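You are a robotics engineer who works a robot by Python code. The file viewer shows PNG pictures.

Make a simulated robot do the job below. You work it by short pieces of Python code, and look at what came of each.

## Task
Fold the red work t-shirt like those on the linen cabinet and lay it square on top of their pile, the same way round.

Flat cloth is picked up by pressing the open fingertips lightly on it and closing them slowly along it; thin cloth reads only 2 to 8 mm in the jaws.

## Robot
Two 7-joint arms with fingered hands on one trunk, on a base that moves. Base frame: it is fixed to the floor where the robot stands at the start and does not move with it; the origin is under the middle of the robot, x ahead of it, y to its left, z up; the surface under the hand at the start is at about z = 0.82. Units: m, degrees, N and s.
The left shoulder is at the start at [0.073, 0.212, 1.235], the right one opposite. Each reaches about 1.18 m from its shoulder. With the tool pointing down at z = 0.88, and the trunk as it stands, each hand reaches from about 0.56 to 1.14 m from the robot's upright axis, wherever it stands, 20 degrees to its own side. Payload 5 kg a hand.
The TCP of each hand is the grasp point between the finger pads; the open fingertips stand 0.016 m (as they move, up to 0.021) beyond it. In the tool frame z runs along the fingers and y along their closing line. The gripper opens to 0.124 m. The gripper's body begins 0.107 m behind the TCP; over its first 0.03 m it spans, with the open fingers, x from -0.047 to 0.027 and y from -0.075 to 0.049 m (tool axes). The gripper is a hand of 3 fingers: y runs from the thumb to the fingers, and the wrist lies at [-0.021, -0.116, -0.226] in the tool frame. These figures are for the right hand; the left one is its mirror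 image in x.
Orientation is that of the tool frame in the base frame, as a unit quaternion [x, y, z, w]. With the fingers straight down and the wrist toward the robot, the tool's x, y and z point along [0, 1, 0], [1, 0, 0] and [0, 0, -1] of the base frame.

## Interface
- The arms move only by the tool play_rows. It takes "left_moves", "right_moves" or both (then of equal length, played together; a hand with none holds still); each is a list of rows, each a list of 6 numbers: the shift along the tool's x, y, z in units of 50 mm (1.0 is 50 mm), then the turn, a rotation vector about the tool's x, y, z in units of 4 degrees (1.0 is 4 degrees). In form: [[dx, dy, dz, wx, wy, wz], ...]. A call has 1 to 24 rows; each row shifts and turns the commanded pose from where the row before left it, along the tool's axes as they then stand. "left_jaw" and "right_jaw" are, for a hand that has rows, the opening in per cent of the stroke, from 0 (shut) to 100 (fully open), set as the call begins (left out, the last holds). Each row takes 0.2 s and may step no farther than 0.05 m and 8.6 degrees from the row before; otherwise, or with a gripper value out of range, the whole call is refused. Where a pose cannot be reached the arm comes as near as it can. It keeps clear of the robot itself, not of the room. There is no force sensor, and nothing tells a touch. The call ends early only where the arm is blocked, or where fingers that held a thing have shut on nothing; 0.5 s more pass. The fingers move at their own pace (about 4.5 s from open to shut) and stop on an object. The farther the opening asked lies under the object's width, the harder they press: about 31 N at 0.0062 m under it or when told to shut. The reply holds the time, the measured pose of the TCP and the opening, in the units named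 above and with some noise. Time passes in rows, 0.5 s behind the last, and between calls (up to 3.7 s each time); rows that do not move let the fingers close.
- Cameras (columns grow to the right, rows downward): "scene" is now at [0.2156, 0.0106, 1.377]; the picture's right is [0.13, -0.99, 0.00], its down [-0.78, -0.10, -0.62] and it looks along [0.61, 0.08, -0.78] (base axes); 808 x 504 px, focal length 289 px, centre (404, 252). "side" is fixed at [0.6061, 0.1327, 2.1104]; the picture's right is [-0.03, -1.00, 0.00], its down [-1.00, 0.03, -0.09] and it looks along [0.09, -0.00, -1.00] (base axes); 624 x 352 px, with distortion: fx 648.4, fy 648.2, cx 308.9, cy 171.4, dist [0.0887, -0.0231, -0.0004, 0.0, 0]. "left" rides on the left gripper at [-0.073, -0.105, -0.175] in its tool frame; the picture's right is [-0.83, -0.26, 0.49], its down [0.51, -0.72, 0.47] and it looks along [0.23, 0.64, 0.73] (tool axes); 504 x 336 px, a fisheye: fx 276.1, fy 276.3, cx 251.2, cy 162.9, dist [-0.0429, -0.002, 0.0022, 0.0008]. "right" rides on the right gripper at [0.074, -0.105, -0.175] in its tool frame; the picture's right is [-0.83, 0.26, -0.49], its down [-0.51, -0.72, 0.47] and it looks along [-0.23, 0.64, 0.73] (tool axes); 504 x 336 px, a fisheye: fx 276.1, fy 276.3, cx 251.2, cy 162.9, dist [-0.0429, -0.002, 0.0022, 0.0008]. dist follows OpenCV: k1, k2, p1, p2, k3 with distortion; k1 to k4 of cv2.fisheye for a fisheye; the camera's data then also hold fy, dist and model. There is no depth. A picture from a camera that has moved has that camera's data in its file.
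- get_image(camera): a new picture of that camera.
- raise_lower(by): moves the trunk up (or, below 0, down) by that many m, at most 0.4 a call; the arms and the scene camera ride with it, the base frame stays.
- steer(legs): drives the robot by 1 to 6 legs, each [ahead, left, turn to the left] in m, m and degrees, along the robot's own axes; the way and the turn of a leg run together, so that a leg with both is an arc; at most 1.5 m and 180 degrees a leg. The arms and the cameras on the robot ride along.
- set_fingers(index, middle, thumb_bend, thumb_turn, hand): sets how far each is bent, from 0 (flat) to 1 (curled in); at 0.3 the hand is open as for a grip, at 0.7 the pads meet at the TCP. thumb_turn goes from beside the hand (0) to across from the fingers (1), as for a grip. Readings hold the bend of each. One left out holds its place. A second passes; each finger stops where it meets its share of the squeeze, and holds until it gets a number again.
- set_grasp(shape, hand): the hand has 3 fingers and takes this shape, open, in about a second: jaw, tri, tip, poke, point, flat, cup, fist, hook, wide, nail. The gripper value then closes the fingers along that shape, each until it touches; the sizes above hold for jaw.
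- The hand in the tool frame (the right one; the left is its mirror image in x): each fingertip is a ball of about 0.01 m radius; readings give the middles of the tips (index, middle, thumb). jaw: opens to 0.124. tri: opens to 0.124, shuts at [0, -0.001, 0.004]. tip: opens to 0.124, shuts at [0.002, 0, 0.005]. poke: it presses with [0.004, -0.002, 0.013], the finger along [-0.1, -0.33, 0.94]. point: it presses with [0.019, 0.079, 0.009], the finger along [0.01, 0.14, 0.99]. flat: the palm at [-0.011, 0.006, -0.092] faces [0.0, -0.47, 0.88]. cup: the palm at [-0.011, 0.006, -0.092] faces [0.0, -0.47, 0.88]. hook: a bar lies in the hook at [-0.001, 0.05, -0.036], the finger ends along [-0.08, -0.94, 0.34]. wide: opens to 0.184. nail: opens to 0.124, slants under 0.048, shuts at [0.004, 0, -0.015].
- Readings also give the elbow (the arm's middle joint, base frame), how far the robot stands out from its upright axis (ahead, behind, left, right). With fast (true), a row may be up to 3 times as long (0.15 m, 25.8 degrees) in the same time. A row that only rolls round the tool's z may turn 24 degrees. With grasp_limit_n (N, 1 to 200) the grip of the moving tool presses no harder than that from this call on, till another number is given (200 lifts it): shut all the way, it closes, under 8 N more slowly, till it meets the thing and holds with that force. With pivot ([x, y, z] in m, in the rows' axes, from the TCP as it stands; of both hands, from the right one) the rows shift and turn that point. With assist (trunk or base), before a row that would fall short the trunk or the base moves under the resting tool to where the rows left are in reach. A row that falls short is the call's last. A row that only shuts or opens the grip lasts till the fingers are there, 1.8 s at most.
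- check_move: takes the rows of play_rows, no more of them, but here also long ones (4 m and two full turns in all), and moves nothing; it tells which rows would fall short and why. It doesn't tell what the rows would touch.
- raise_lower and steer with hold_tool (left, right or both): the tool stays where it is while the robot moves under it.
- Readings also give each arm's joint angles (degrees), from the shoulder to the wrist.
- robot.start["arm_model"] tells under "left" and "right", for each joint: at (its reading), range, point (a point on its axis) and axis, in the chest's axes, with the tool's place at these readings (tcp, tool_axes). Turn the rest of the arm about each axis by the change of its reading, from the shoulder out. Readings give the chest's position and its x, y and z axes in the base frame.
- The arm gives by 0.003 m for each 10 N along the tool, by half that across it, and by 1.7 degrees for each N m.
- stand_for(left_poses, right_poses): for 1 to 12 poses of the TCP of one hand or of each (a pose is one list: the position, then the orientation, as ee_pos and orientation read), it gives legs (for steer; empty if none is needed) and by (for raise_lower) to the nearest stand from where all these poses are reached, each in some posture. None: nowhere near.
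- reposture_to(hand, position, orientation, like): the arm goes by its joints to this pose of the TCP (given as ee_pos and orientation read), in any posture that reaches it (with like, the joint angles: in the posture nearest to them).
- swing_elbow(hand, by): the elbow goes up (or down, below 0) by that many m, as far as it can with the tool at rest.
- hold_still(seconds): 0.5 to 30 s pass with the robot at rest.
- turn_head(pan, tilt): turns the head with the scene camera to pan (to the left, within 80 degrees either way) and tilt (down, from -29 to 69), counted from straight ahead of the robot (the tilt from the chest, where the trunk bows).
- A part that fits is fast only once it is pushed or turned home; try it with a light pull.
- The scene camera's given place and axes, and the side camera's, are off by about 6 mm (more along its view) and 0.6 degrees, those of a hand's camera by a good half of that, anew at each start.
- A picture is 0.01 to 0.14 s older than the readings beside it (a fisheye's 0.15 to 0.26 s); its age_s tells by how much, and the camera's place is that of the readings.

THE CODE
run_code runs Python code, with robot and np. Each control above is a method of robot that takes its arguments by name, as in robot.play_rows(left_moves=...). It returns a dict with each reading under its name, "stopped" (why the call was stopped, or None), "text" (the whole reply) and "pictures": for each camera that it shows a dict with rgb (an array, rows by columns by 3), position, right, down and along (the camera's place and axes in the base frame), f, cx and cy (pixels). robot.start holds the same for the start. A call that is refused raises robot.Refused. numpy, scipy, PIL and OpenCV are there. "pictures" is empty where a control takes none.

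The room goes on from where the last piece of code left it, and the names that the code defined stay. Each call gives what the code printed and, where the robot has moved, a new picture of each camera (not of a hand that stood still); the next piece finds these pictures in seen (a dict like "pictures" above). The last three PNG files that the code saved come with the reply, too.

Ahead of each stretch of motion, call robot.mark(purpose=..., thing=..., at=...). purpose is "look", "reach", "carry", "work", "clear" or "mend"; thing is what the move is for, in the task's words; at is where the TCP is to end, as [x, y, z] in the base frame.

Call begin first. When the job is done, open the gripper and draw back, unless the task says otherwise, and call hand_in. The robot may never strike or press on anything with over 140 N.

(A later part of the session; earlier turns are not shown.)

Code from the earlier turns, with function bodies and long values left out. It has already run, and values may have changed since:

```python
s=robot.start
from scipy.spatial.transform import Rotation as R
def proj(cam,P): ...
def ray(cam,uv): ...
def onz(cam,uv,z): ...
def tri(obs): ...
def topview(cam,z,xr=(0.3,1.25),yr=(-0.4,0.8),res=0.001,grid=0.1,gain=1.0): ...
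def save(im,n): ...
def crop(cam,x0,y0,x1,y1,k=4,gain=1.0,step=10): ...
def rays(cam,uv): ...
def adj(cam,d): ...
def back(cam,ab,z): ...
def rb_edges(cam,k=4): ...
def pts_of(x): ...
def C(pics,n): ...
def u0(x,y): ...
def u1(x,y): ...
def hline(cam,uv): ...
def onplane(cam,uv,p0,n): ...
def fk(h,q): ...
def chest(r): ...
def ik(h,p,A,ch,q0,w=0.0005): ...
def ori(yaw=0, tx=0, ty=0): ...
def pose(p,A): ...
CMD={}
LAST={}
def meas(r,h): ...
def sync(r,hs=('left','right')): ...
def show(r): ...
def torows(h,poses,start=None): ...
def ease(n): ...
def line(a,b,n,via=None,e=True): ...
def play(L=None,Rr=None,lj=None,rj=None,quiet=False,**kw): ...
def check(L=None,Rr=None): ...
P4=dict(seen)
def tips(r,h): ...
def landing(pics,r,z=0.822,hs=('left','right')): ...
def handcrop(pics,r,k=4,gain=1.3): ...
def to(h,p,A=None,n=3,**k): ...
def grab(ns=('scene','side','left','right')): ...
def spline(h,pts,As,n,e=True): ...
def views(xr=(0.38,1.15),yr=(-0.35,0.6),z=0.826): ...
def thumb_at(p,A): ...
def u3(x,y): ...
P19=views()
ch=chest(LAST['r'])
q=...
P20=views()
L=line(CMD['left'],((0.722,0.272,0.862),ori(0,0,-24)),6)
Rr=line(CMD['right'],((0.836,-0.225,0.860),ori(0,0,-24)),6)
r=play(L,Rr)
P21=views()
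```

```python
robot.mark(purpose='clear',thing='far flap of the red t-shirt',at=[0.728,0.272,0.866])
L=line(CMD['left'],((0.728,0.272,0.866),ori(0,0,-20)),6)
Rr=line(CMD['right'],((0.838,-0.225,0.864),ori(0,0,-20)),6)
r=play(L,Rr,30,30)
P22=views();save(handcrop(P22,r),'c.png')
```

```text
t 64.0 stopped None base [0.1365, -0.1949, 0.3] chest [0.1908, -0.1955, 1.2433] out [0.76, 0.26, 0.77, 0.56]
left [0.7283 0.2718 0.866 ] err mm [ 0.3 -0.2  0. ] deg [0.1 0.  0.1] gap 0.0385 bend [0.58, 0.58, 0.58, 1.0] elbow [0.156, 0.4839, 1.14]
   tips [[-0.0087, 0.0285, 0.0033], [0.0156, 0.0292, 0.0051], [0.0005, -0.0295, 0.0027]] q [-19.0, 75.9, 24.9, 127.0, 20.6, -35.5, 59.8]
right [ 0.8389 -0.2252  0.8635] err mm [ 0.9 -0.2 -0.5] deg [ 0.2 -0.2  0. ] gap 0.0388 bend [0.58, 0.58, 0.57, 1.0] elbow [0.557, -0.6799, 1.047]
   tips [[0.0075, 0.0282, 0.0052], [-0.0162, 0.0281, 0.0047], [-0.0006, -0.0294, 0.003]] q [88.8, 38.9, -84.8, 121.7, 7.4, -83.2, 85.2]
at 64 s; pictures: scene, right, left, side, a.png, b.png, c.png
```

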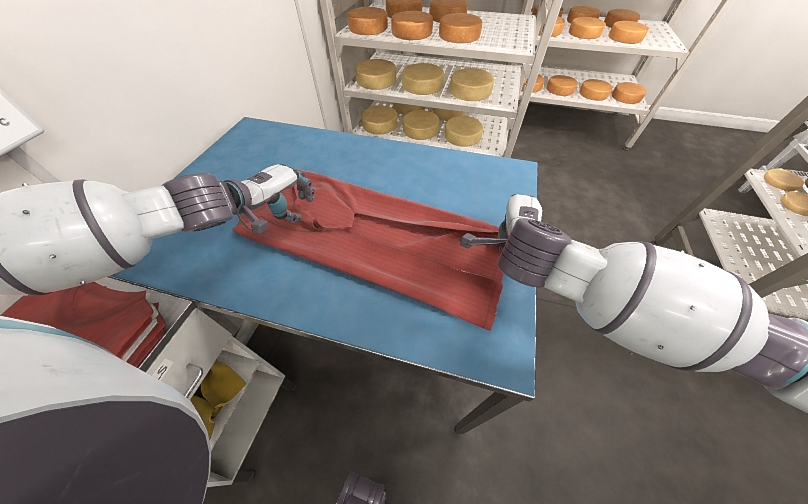

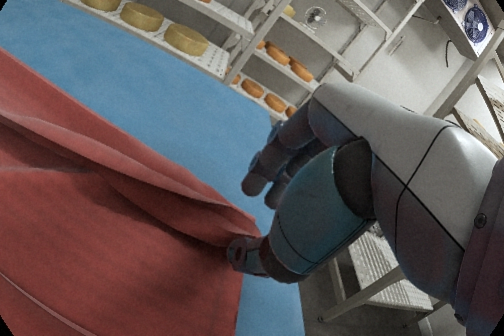

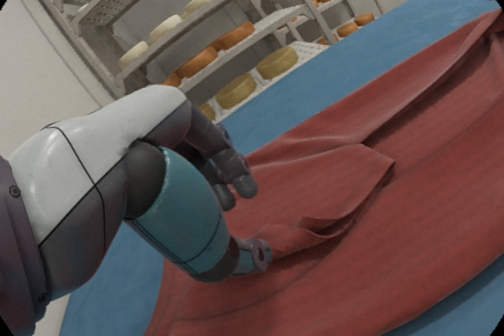

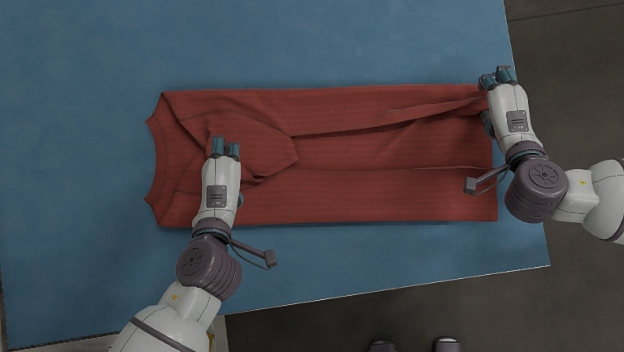

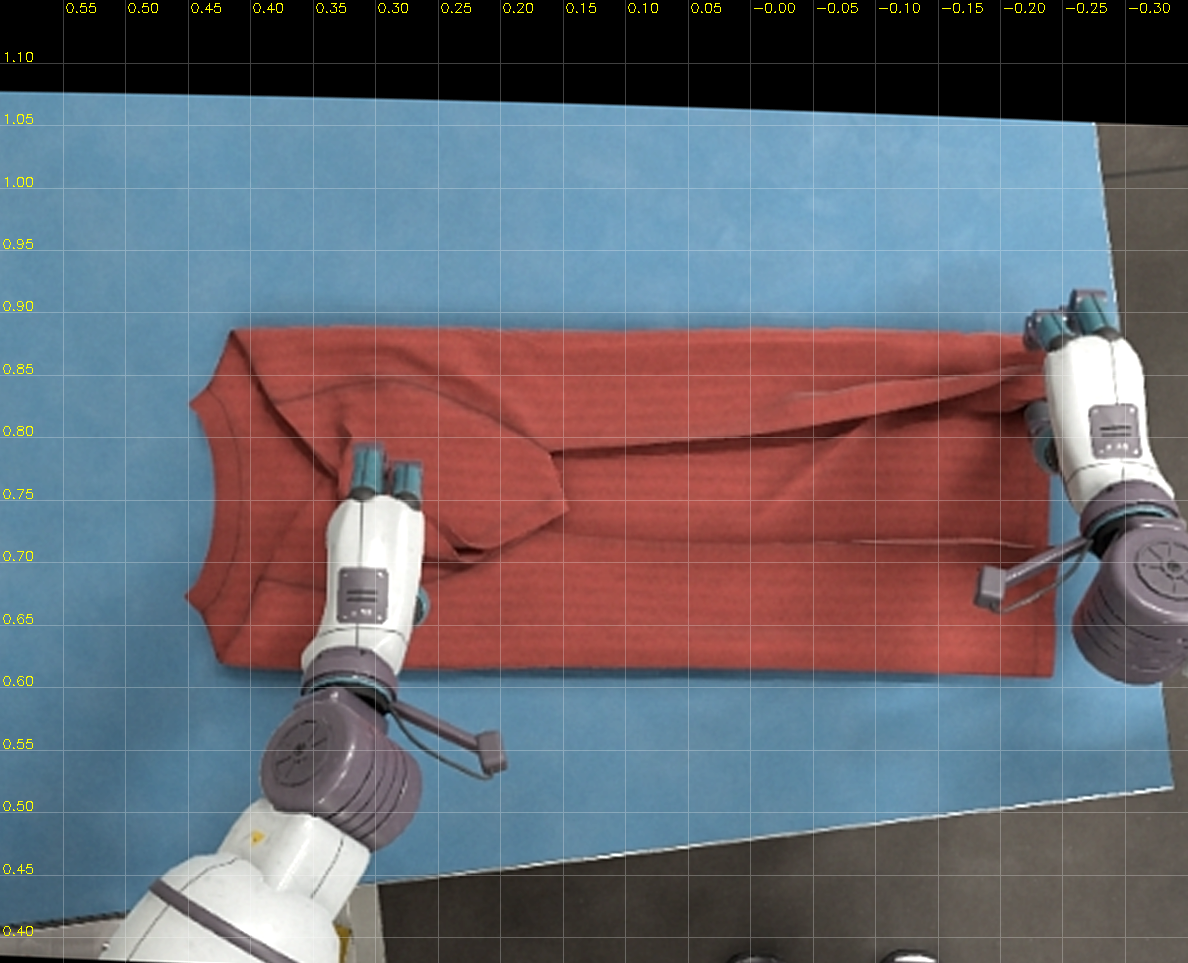

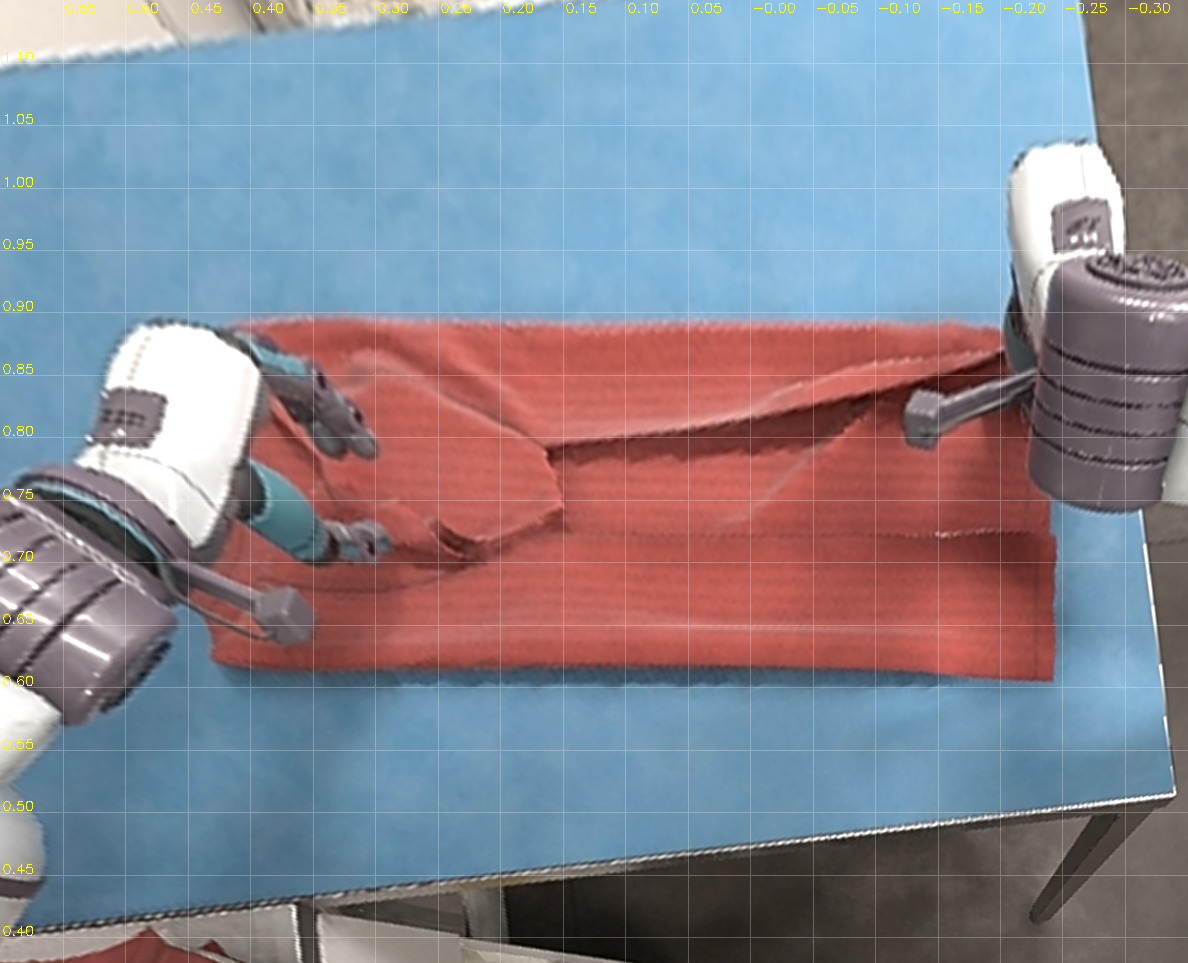

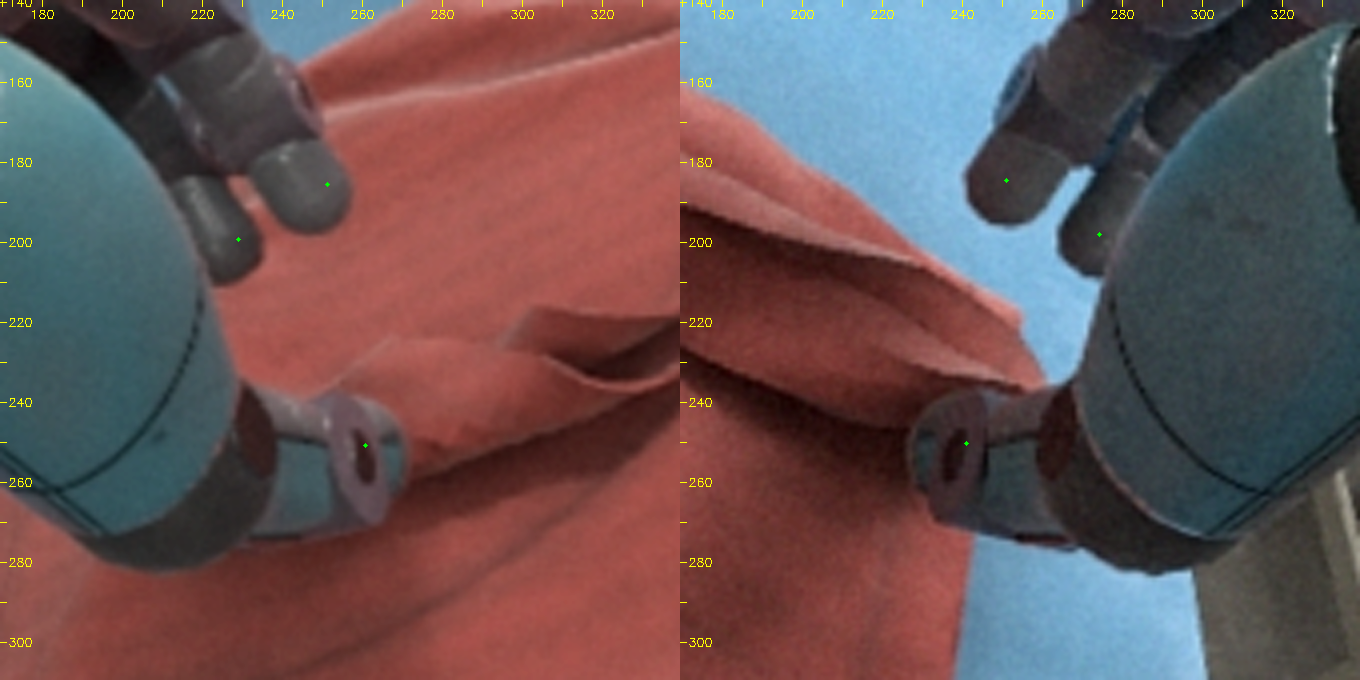

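```python
FI=np.array([0,0.0285,0.005])
def fing_at(p,A): return np.array(p)-A@FI
robot.mark(purpose='clear',thing='far flap of the red t-shirt',at=[0.73,0.272,0.882])
A=ori(0,0,10)
L=line(CMD['left'],(fing_at((0.757,0.272,0.870),A),A),6)
Rr=line(CMD['right'],(fing_at((0.872,-0.225,0.870),A),A),6)
r=play(L,Rr)
P23=views();save(handcrop(P23,r),'c.png')
```

```text
t 65.9 stopped None base [0.1366, -0.195, 0.3] chest [0.1911, -0.1958, 1.243] out [0.79, 0.26, 0.77, 0.54]
left [0.7305 0.2714 0.8794] err mm [ 0.7 -0.6 -0.5] deg [ 0.1 -0.   0.2] gap 0.0385 bend [0.58, 0.58, 0.58, 1.0] elbow [0.2831, 0.4891, 1.258]
   tips [[-0.0087, 0.0285, 0.0033], [0.0146, 0.0284, 0.0047], [0.0005, -0.0295, 0.0027]] q [-22.0, 96.4, 32.2, 117.8, 66.7, -50.9, 42.0]
right [ 0.8451 -0.2254  0.8799] err mm [ 0.3 -0.4  0. ] deg [0.2 0.1 0.1] gap 0.0388 bend [0.58, 0.58, 0.57, 1.0] elbow [0.5951, -0.6529, 1.089]
   tips [[0.0075, 0.0282, 0.0052], [-0.0162, 0.0281, 0.0047], [-0.0006, -0.0294, 0.003]] q [95.8, 35.0, -77.0, 108.9, 47.9, -86.5, 70.6]
at 66 s; pictures: scene, right, left, side, a.png, b.png, c.png
```

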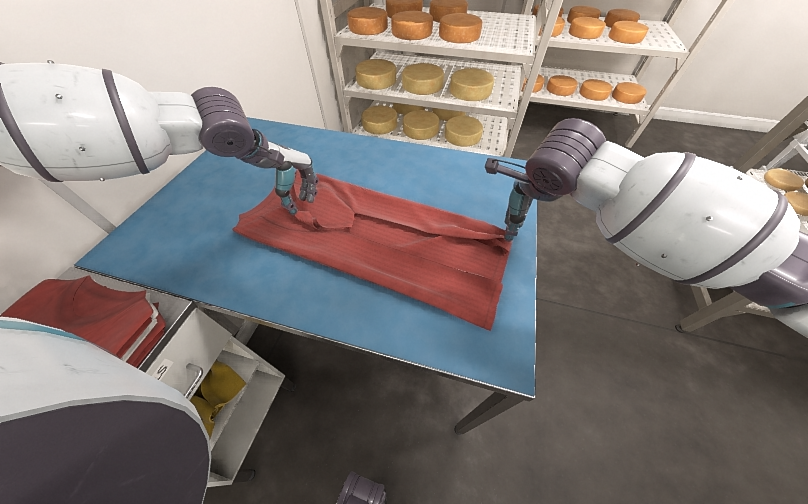

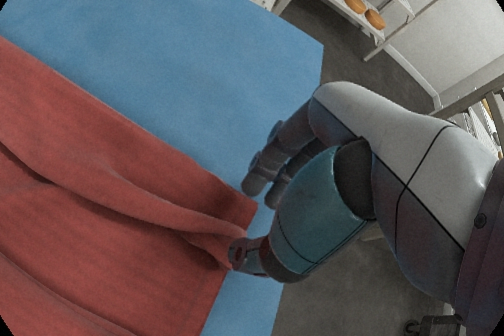

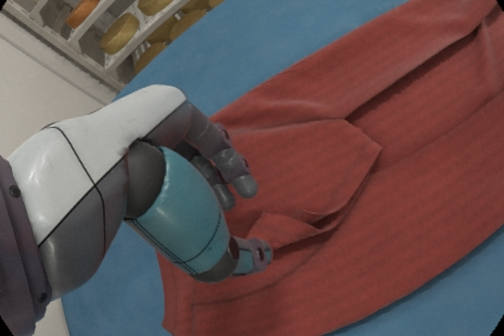

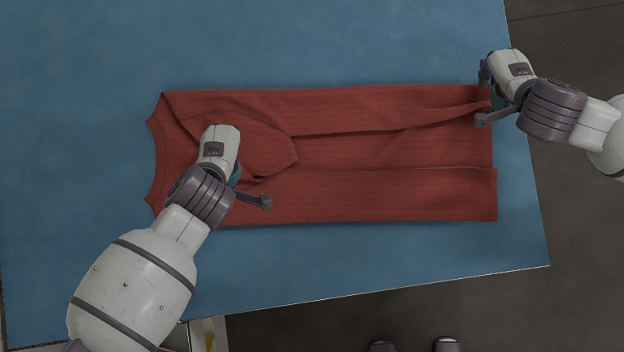

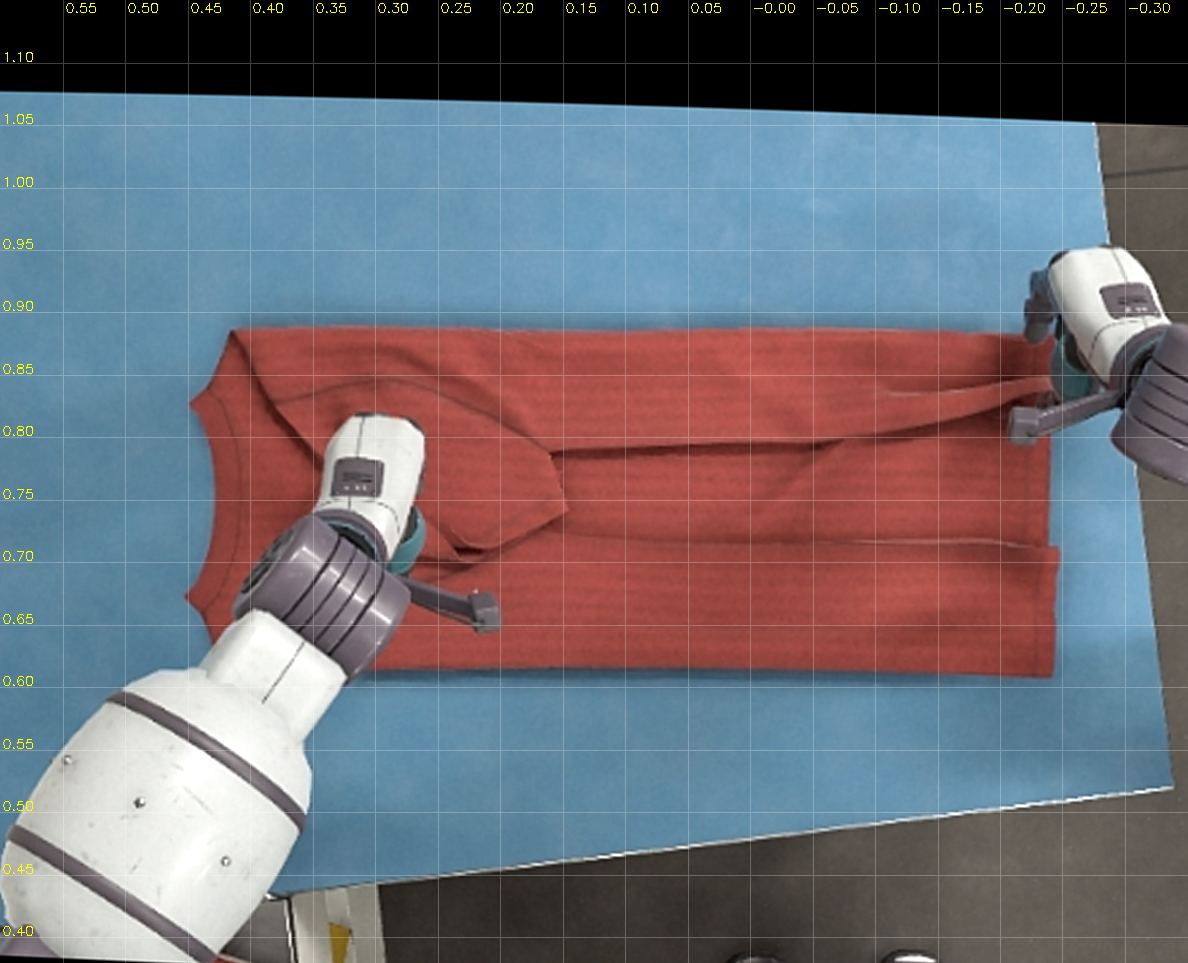

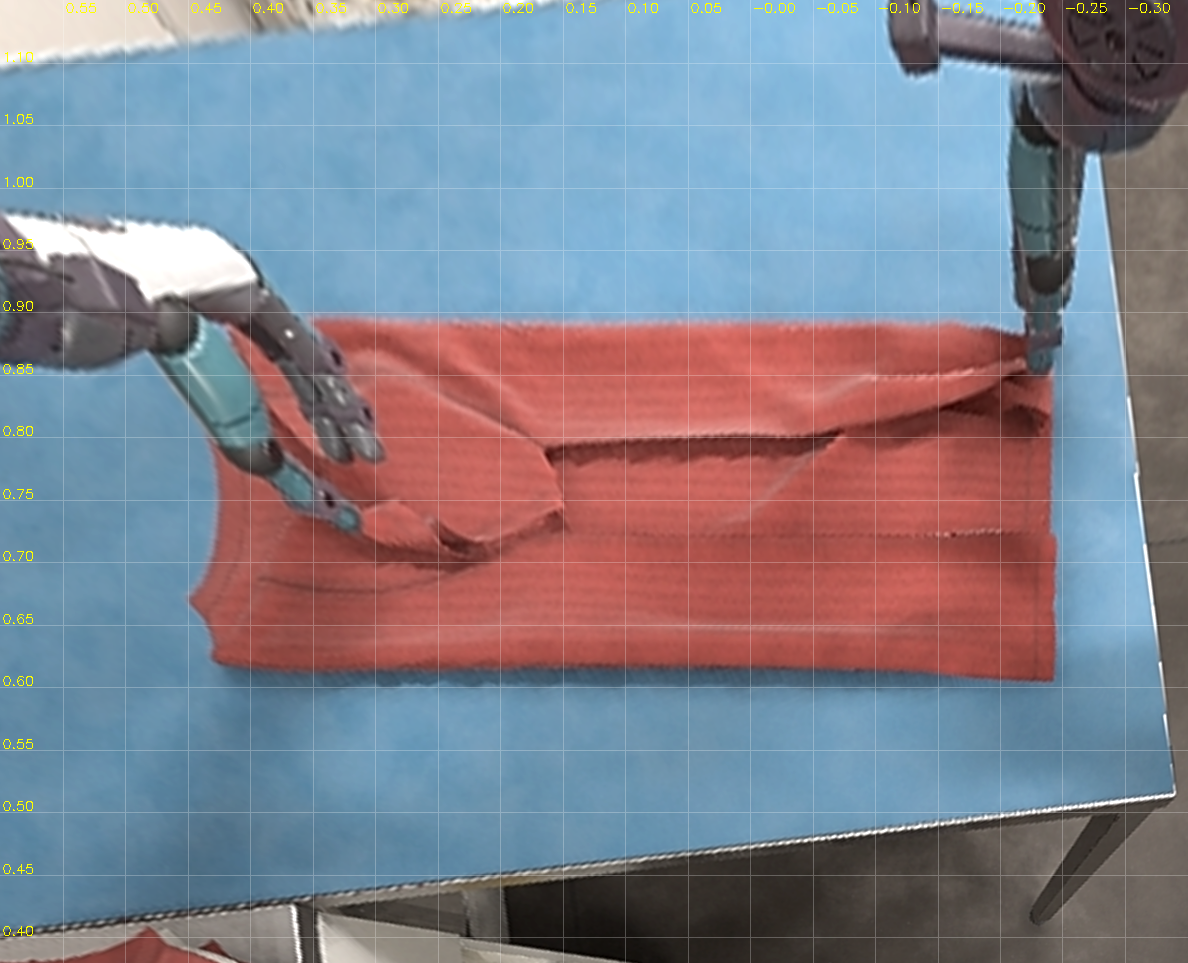

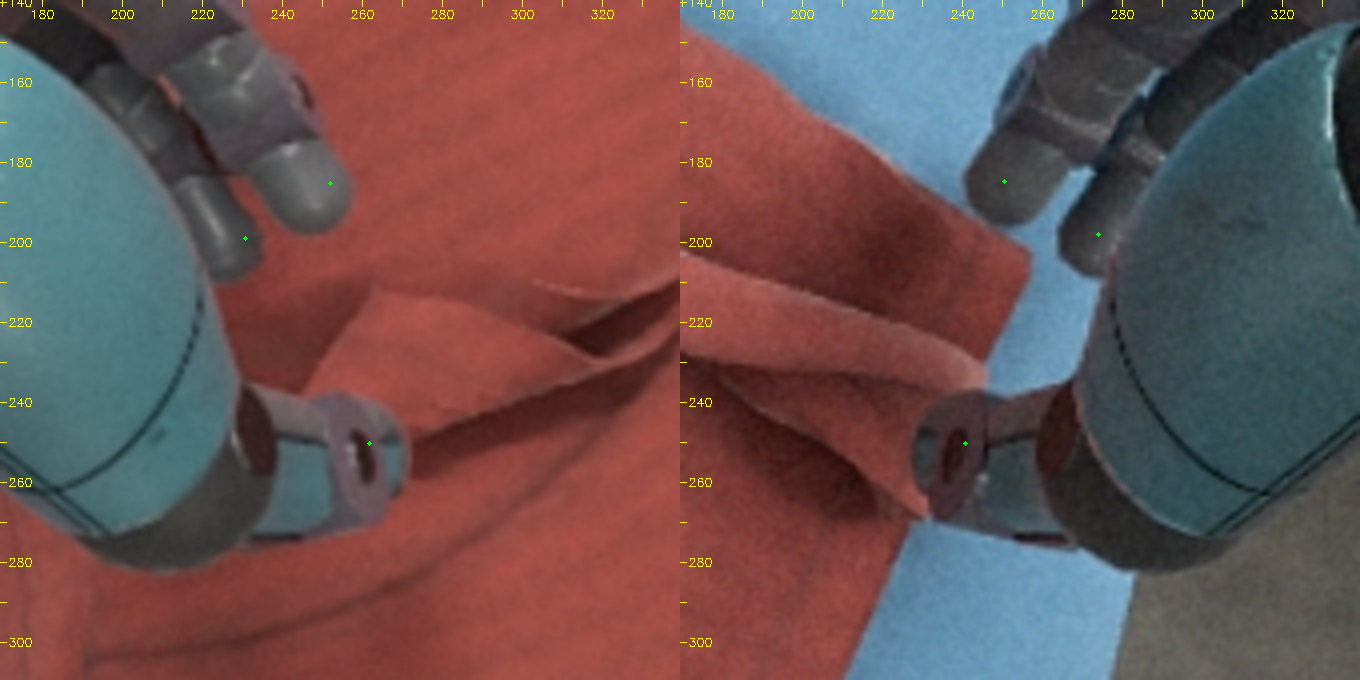

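```python
robot.mark(purpose='work',thing='red t-shirt: smooth the far flap',at=[0.64,0.275,0.865])
A=ori(0,0,14)
L=spline('left',[fing_at(p,A) for p in [(0.748,0.273,0.848),(0.72,0.274,0.8445),(0.69,0.275,0.8445),(0.662,0.275,0.850)]],[ori(0,0,12),A,A,A],11)
Rr=spline('right',[fing_at(p,A) for p in [(0.863,-0.222,0.858),(0.84,-0.221,0.852),(0.818,-0.221,0.849),(0.795,-0.221,0.849)]],[ori(0,0,12),A,A,A],11)
r=play(L,Rr)
P24=views();save(handcrop(P24,r),'c.png')
```

```text
t 68.7 stopped None base [0.1365, -0.1949, 0.3] chest [0.191, -0.1956, 1.2424] out [0.72, 0.26, 0.77, 0.55]
left [0.6357 0.2746 0.8622] err mm [ 0.1 -0.4  0.5] deg [0.1 0.  0.2] gap 0.0385 bend [0.58, 0.58, 0.58, 1.0] elbow [0.187, 0.492, 1.1789]
   tips [[-0.0087, 0.0285, 0.0033], [0.0146, 0.0284, 0.0047], [0.0005, -0.0295, 0.0027]] q [-23.2, 81.4, 37.0, 126.5, 63.7, -62.7, 35.6]
right [ 0.7689 -0.2214  0.8608] err mm [ 0.3 -0.4  0.1] deg [ 0. -0.  0.] gap 0.0388 bend [0.58, 0.58, 0.57, 1.0] elbow [0.581, -0.664, 1.0719]
   tips [[0.0075, 0.0282, 0.0052], [-0.0162, 0.0281, 0.0047], [-0.0006, -0.0294, 0.003]] q [93.1, 36.7, -77.7, 116.9, 48.8, -90.8, 75.8]
at 69 s; pictures: scene, right, left, side, a.png, b.png, c.png
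```

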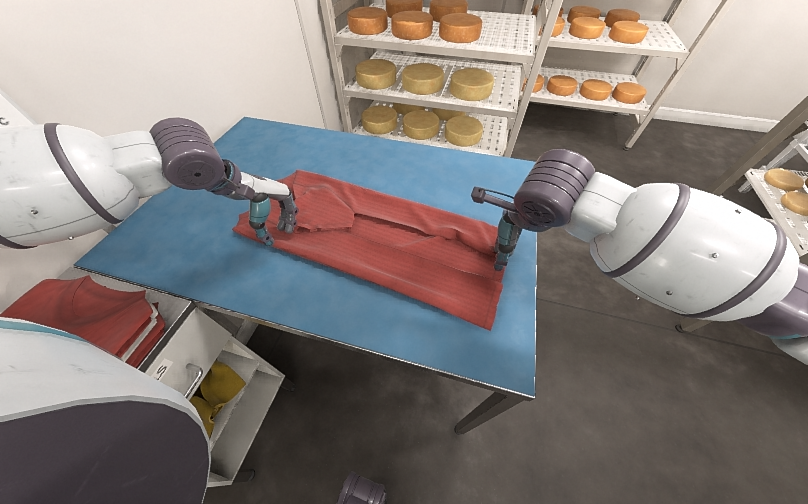

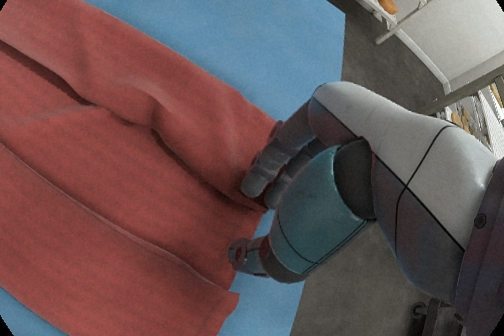

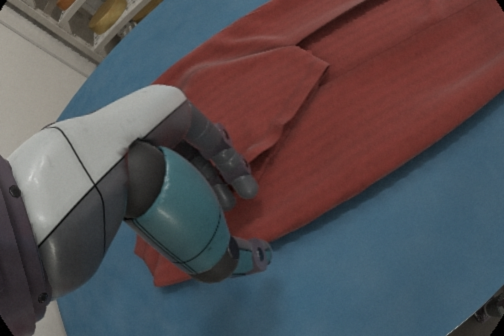

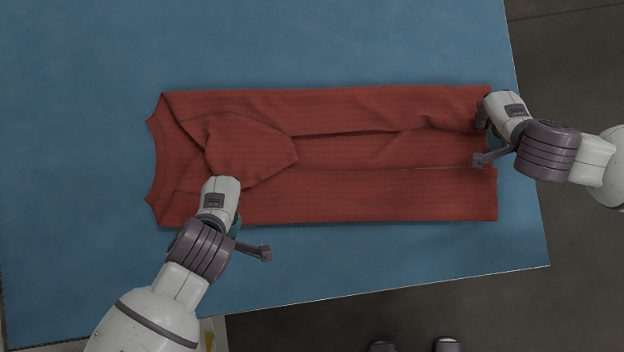

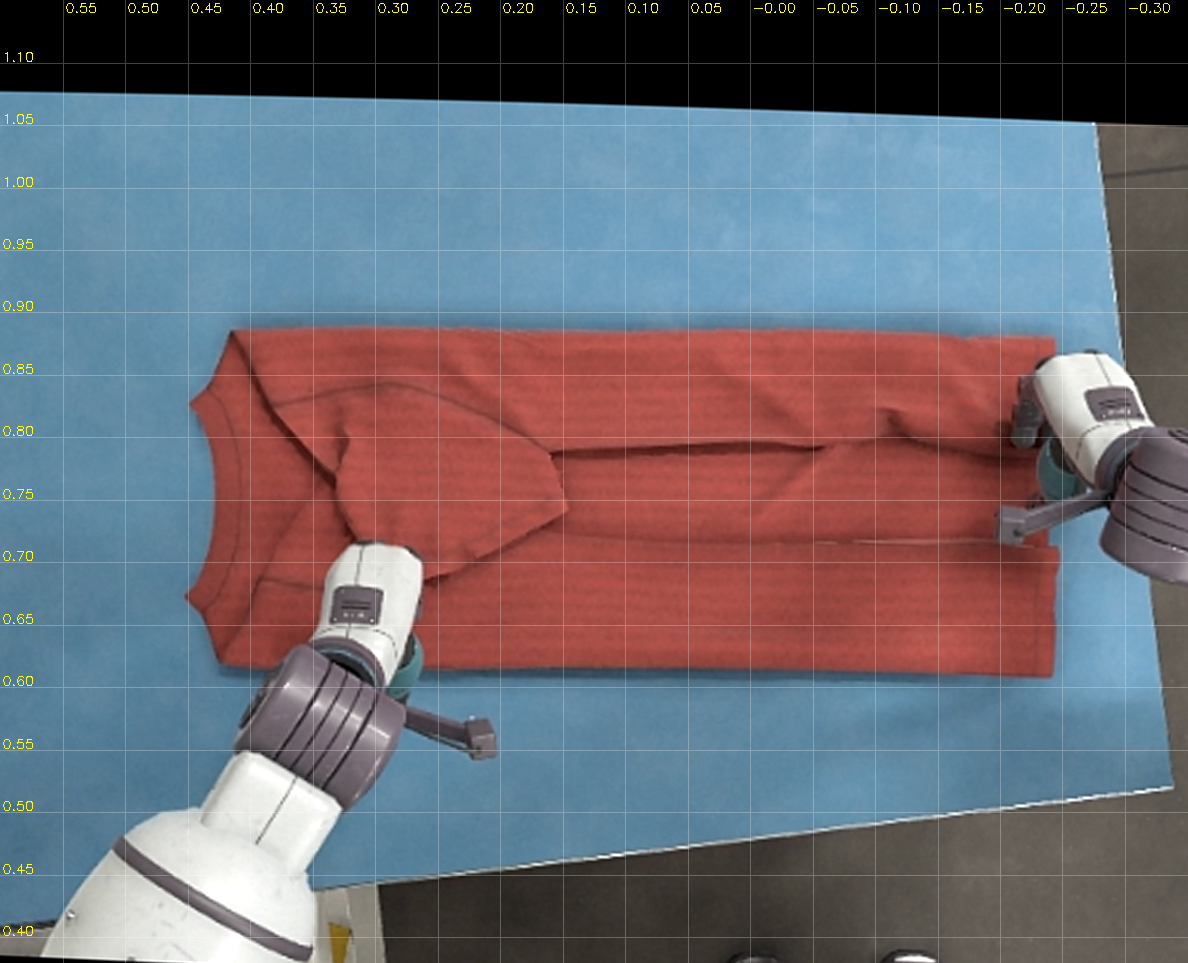

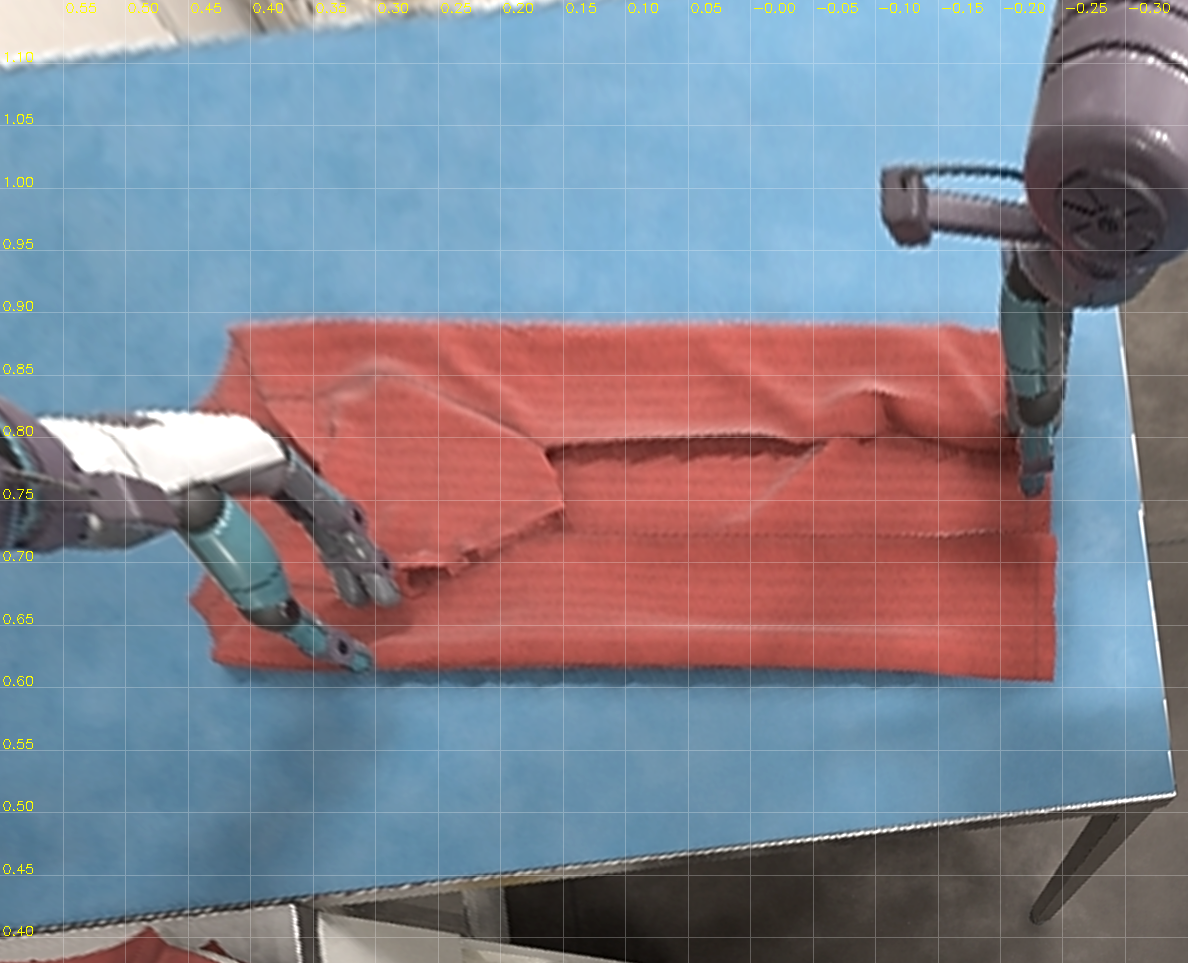

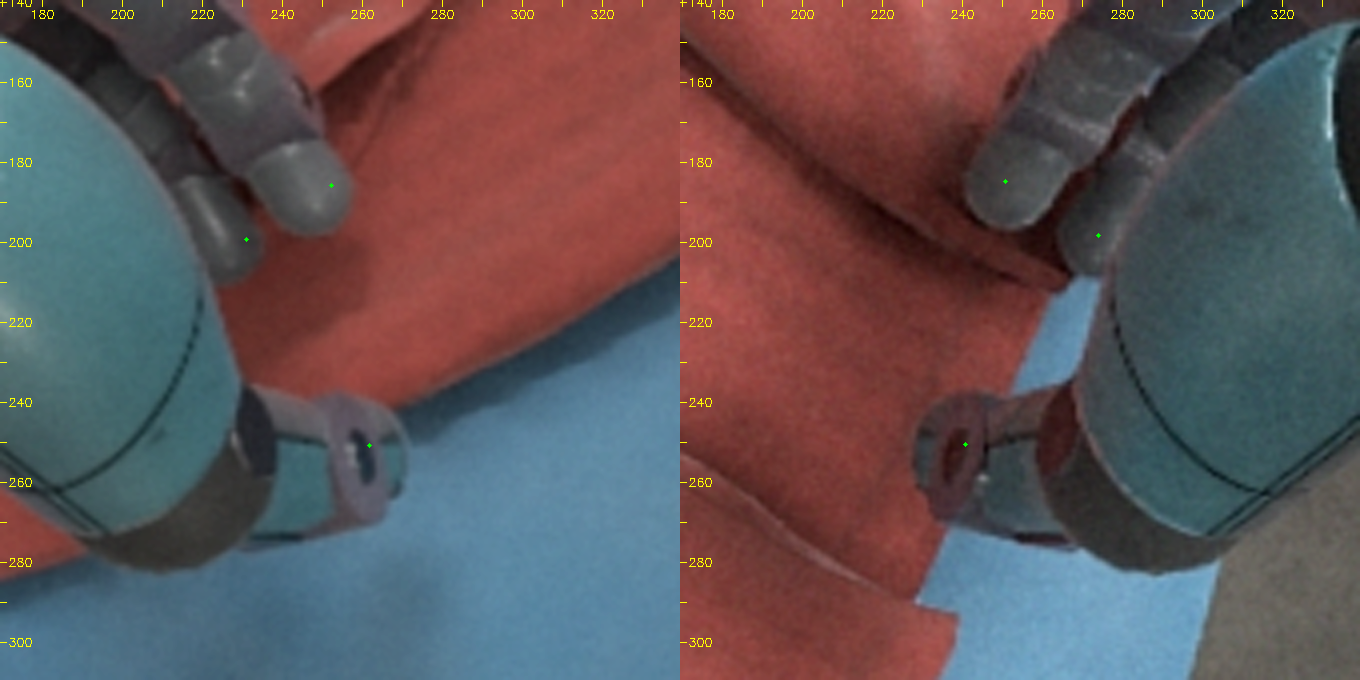

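```python
def chest_at(bx,by,hd,dz=0):
    Rz=R.from_euler('z',hd,degrees=True).as_matrix()
    return np.array([bx,by,0])+Rz@np.array([0.055,0,1.2435+dz]),Rz@np.array(s['chest axes']).T
def sim(h,poses,ch,q,every=1,tag=''):
    for i,(p,A_) in enumerate(poses):
        q,e,pts=ik(h,p,A_,ch,q)
        if i%every==every-1 or i==len(poses)-1: print(tag,h[0],np.round(p,3),q.round(0),round(e,4),'elb',pts[3].round(2),'wr',pts[5].round(2))
    return q
r=LAST['r']
HL=np.array([0.662,-0.214]);HR=np.array([0.832,-0.214])
L=spline('left',[(0.62,0.16,0.93),(0.635,-0.06,0.945),(*HL,0.90)],[ori(-22,0,8),ori(-58,0,3),ori(-90)],18)
Rr=spline('right',[(0.785,-0.225,0.90),(0.82,-0.225,0.915),(*HR,0.90)],[ori(22,0,8),ori(58,0,3),ori(90)],18)
check(L,Rr)
qL=sim('left',L,chest(r),r['left_joint angles'],4);qR=sim('right',Rr,chest(r),r['right_joint angles'],4)
for hd in (10,20,30):
    ch2=chest_at(0.1365,-0.195,hd);qL=sim('left',L[-1:],ch2,qL,tag=hd);qR=sim('right',Rr[-1:],ch2,qR,tag=hd)
path=[(-0.214,0.84),(-0.15,0.93),(-0.05,1.04),(0.08,1.12),(0.2,1.05),(0.3,0.96),(0.39,0.86),(0.25,0.92),(0.11,0.84),(0.2,1.0),(0.3,1.12),(0.42,1.21)]
sim('left',[((HL[0],y,z),ori(-90)) for y,z in path],ch2,qL);sim('right',[((HR[0],y,z),ori(90)) for y,z in path],ch2,qR)
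```

```text
every row is in reach
left fingertips at the last pose, as now bent (base frame): [[0.654, -0.243, 0.896], [0.677, -0.244, 0.895], [0.662, -0.185, 0.897]]
right fingertips at the last pose, as now bent (base frame): [[0.824, -0.186, 0.895], [0.848, -0.186, 0.895], [0.832, -0.244, 0.897]]
 l [0.625 0.229 0.9  ] [-22.  80.  40. 132.  69. -63.  26.] 0.0001 elb [0.18 0.49 1.17] wr [0.56 0.27 1.14]
 l [0.621 0.102 0.941] [-20.  92.  38. 139.  75. -52.  22.] 0.0 elb [0.25 0.49 1.24] wr [0.56 0.18 1.18]
 l [ 0.638 -0.084  0.942] [-31. 124.  43. 136.  78. -29.  20.] 0.0002 elb [0.47 0.4  1.36] wr [0.61 0.03 1.17]
 l [ 0.656 -0.186  0.912] [-39. 141.  49. 127.  94. -22.  -5.] 0.0001 elb [0.57 0.3  1.36] wr [ 0.67 -0.07  1.14]
 l [ 0.662 -0.214  0.9  ] [-43. 144.  53. 123. 101. -24. -17.] 0.0001 elb [0.6  0.28 1.34] wr [ 0.68 -0.1   1.13]
 r [ 0.774 -0.223  0.882] [ 94.  40. -77. 119.  50. -84.  66.] 0.0001 elb [ 0.57 -0.68  1.08] wr [ 0.71 -0.27  1.12]
 r [ 0.795 -0.226  0.908] [ 96.  43. -76. 117.  58. -70.  42.] 0.0 elb [ 0.56 -0.71  1.1 ] wr [ 0.73 -0.3   1.14]
 r [ 0.823 -0.224  0.914] [ 97.  43. -75. 108.  78. -59.   0.] 0.0 elb [ 0.56 -0.71  1.11] wr [ 0.8  -0.34  1.14]
 r [ 0.831 -0.217  0.904] [ 97.  40. -74. 100.  92. -62. -29.] 0.0001 elb [ 0.58 -0.69  1.1 ] wr [ 0.84 -0.33  1.13]
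 r [ 0.832 -0.214  0.9  ] [ 97.  39. -74.  98.  96. -64. -38.] 0.0001 elb [ 0.58 -0.68  1.1 ] wr [ 0.85 -0.33  1.13]
10 l [ 0.662 -0.214  0.9  ] [-64. 145.  86. 119.  90. -49. -19.] 0.0237 elb [0.53 0.34 1.22] wr [ 0.67 -0.07  1.13]
10 r [ 0.832 -0.214  0.9  ] [ 94.  52. -72. 104.  96. -61. -35.] 0.0001 elb [ 0.6  -0.69  1.12] wr [ 0.85 -0.33  1.13]
20 l [ 0.662 -0.214  0.9  ] [-64. 145.  89. 122.  90. -46. -26.] 0.1041 elb [0.44 0.4  1.22] wr [0.63 0.01 1.14]
20 r [ 0.832 -0.214  0.9  ] [ 90.  67. -70. 110.  98. -57. -35.] 0.0001 elb [ 0.61 -0.7   1.14] wr [ 0.85 -0.33  1.13]
30 l [ 0.662 -0.214  0.9  ] [-64. 145.  89. 125.  92. -41. -34.] 0.1798 elb [0.33 0.44 1.22] wr [0.56 0.07 1.14]
30 r [ 0.832 -0.214  0.9  ] [ 86.  82. -69. 115. 103. -50. -36.] 0.0 elb [ 0.62 -0.7   1.19] wr [ 0.85 -0.33  1.13]
 l [ 0.662 -0.214  0.84 ] [-64. 145.  69. 126.  96. -24. -39.] 0.2137 elb [0.33 0.44 1.22] wr [0.58 0.08 1.14]
 l [ 0.662 -0.15   0.93 ] [-64. 145.  91. 123.  98. -47. -37.] 0.1269 elb [0.33 0.44 1.22] wr [0.58 0.09 1.15]
 l [ 0.662 -0.05   1.04 ] [-56. 145.  86. 116. 119. -53. -45.] 0.0616 elb [0.33 0.44 1.23] wr [0.63 0.12 1.26]
 l [0.662 0.08  1.12 ] [-52. 144.  90. 104. 130. -71. -56.] 0.0002 elb [0.32 0.44 1.31] wr [0.68 0.2  1.35]
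 l [0.662 0.2   1.05 ] [-57. 137.  88.  98. 128. -76. -69.] 0.0001 elb [0.27 0.47 1.27] wr [0.68 0.32 1.28]
 l [0.662 0.3   0.96 ] [-64. 134.  86.  89. 126. -78. -83.] 0.0001 elb [0.25 0.48 1.22] wr [0.68 0.42 1.19]
 l [0.662 0.39  0.86 ] [ -64.  136.   73.   75.  132.  -76. -100.] 0.0001 elb [0.26 0.47 1.21] wr [0.68 0.51 1.09]
 l [0.662 0.25  0.92 ] [-58. 137.  73.  93. 130. -67. -83.] 0.0001 elb [0.27 0.47 1.25] wr [0.68 0.37 1.15]
 l [0.662 0.11  0.84 ] [-64. 145.  71. 100. 122. -53. -72.] 0.0002 elb [0.33 0.44 1.21] wr [0.68 0.23 1.07]
 l [0.662 0.2   1.   ] [-54. 138.  77.  98. 131. -69. -74.] 0.0002 elb [0.27 0.47 1.28] wr [0.68 0.32 1.23]
 l [0.662 0.3   1.12 ] [-47. 135.  80.  87. 137. -84. -79.] 0.0002 elb [0.24 0.47 1.32] wr [0.68 0.42 1.35]
 l [0.662 0.42  1.21 ] [ -43.  137.   82.   67.  139. -101.  -88.] 0.0 elb [0.25 0.46 1.35] wr [0.68 0.54 1.44]
 r [ 0.832 -0.214  0.84 ] [ 82.  80. -72. 112. 101. -45. -39.] 0.0002 elb [ 0.63 -0.69  1.18] wr [ 0.85 -0.33  1.07]
 r [ 0.832 -0.15   0.93 ] [ 90.  75. -68. 115.  98. -54. -27.] 0.0 elb [ 0.66 -0.66  1.17] wr [ 0.85 -0.27  1.16]
 r [ 0.832 -0.05   1.04 ] [101.  63. -65. 112.  95. -66. -14.] 0.0001 elb [ 0.72 -0.58  1.18] wr [ 0.85 -0.17  1.27]
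 r [0.832 0.08  1.12 ] [110.  46. -65. 102.  92. -73.  -6.] 0.0002 elb [ 0.77 -0.45  1.2 ] wr [ 0.85 -0.04  1.35]
 r [0.832 0.2   1.05 ] [107.  34. -70.  91.  85. -67.  -5.] 0.0001 elb [ 0.78 -0.34  1.17] wr [0.85 0.08 1.28]
 r [0.832 0.3   0.96 ] [104.  22. -74.  78.  80. -61.  -8.] 0.0001 elb [ 0.77 -0.25  1.13] wr [0.85 0.18 1.19]
 r [0.832 0.39  0.86 ] [100.   9. -76.  59.  79. -54. -16.] 0.0001 elb [ 0.72 -0.15  1.1 ] wr [0.85 0.27 1.09]
 r [0.832 0.25  0.92 ] [100.  28. -74.  84.  79. -59.  -8.] 0.0 elb [ 0.77 -0.3   1.11] wr [0.85 0.13 1.15]
 r [0.832 0.11  0.84 ] [ 92.  44. -75.  97.  78. -53. -11.] 0.0 elb [ 0.75 -0.44  1.08] wr [ 0.85 -0.01  1.07]
 r [0.832 0.2   1.   ] [104.  34. -71.  91.  82. -64.  -6.] 0.0001 elb [ 0.78 -0.35  1.15] wr [0.85 0.08 1.23]
 r [0.832 0.3   1.12 ] [114.  21. -70.  76.  86. -71.  -6.] 0.0 elb [ 0.77 -0.23  1.22] wr [0.85 0.18 1.35]
 r [0.832 0.42  1.21 ] [123.   2. -68.  48.  88. -74. -15.] 0.0002 elb [ 0.71 -0.09  1.29] wr [0.85 0.3  1.44]
at 69 s; pictures: scene, side
```

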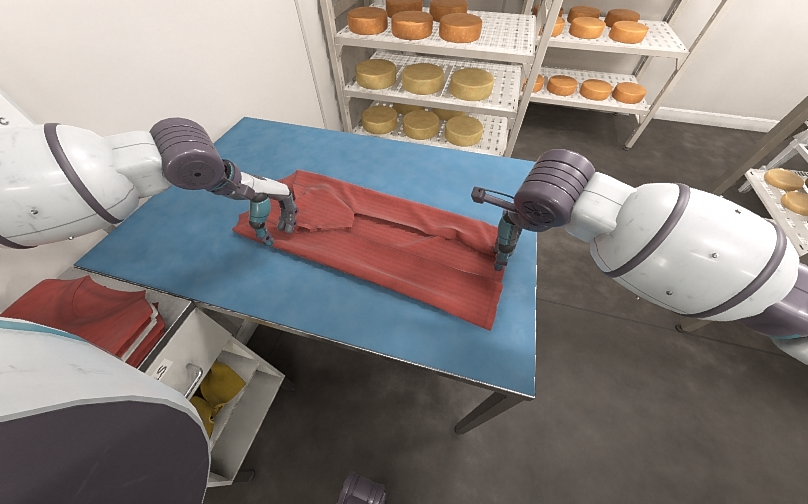

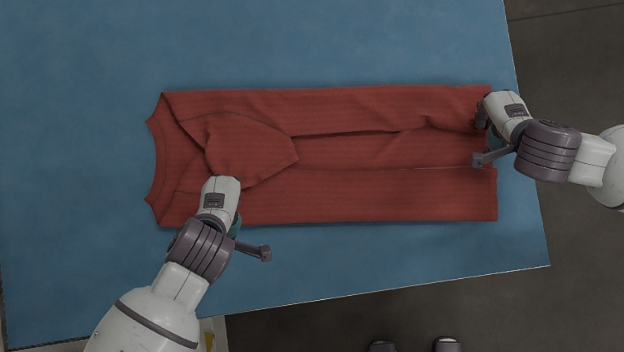

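```python
save(np.hstack([crop(P4['scene'],0,0,170,220,4,1.0),crop(P19['scene'],0,0,170,220,4,1.0)]),'a.png')
r=LAST['r'];q0=np.array(r['left_joint angles'])
def elbow_family(h,p,A_,ch,seeds=40):
    rng=np.random.default_rng(0);out=[]
    for k in range(seeds):
        q=np.array([rng.uniform(30,130),rng.uniform(0,80),rng.uniform(-100,20),100,rng.uniform(40,120),-70,rng.uniform(-70,40)])
        q,e,pts=ik(h,p,A_,ch,q)
        if e<1e-3: out.append((pts[3][2],q,pts[3]))
    out.sort(key=lambda t:t[0]);return out
for hd in (0,25):
  print('hd',hd)
  for z,q,e in elbow_family('left',(*HL,0.90),ori(-90),chest_at(0.1365,-0.195,hd),24)[::3]: print(q.round(0),e.round(2))
```

```text
hd 0
[  53.   14.  -26.  123.   60. -106.  -30.] [0.44 0.12 0.83]
[  54.   17.  -28.  124.   62. -104.  -29.] [0.45 0.14 0.83]
[ 59.  24. -35. 123.  67. -96. -25.] [0.47 0.19 0.87]
[ 64.  30. -42. 124.  71. -88. -22.] [0.49 0.23 0.91]
[ 65.  31. -43. 124.  71. -87. -22.] [0.49 0.24 0.92]
[ 69.  34. -48. 123.  73. -83. -20.] [0.5  0.26 0.94]
[ 86.  42. -69. 124.  80. -66. -16.] [0.54 0.31 1.05]
[ 98.  44. -83. 123.  84. -56. -15.] [0.56 0.33 1.12]
hd 25
[  63.   -2.  -47.  109.   61. -103.  -37.] [0.4  0.11 0.86]
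[  65.    0.  -50.  109.   63. -100.  -35.] [0.41 0.14 0.87]
[ 70.   4. -55. 109.  68. -94. -32.] [0.42 0.18 0.9 ]
[ 74.   6. -58. 109.  71. -90. -31.] [0.43 0.2  0.92]
[ 76.   7. -61. 109.  73. -88. -30.] [0.43 0.21 0.93]
[ 82.  10. -67. 109.  77. -81. -28.] [0.45 0.24 0.97]
[ 90.  13. -75. 109.  82. -72. -26.] [0.47 0.27 1.02]
[ 99.  15. -84. 109.  88. -62. -25.] [0.48 0.29 1.09]
at 69 s; pictures: a.png
```

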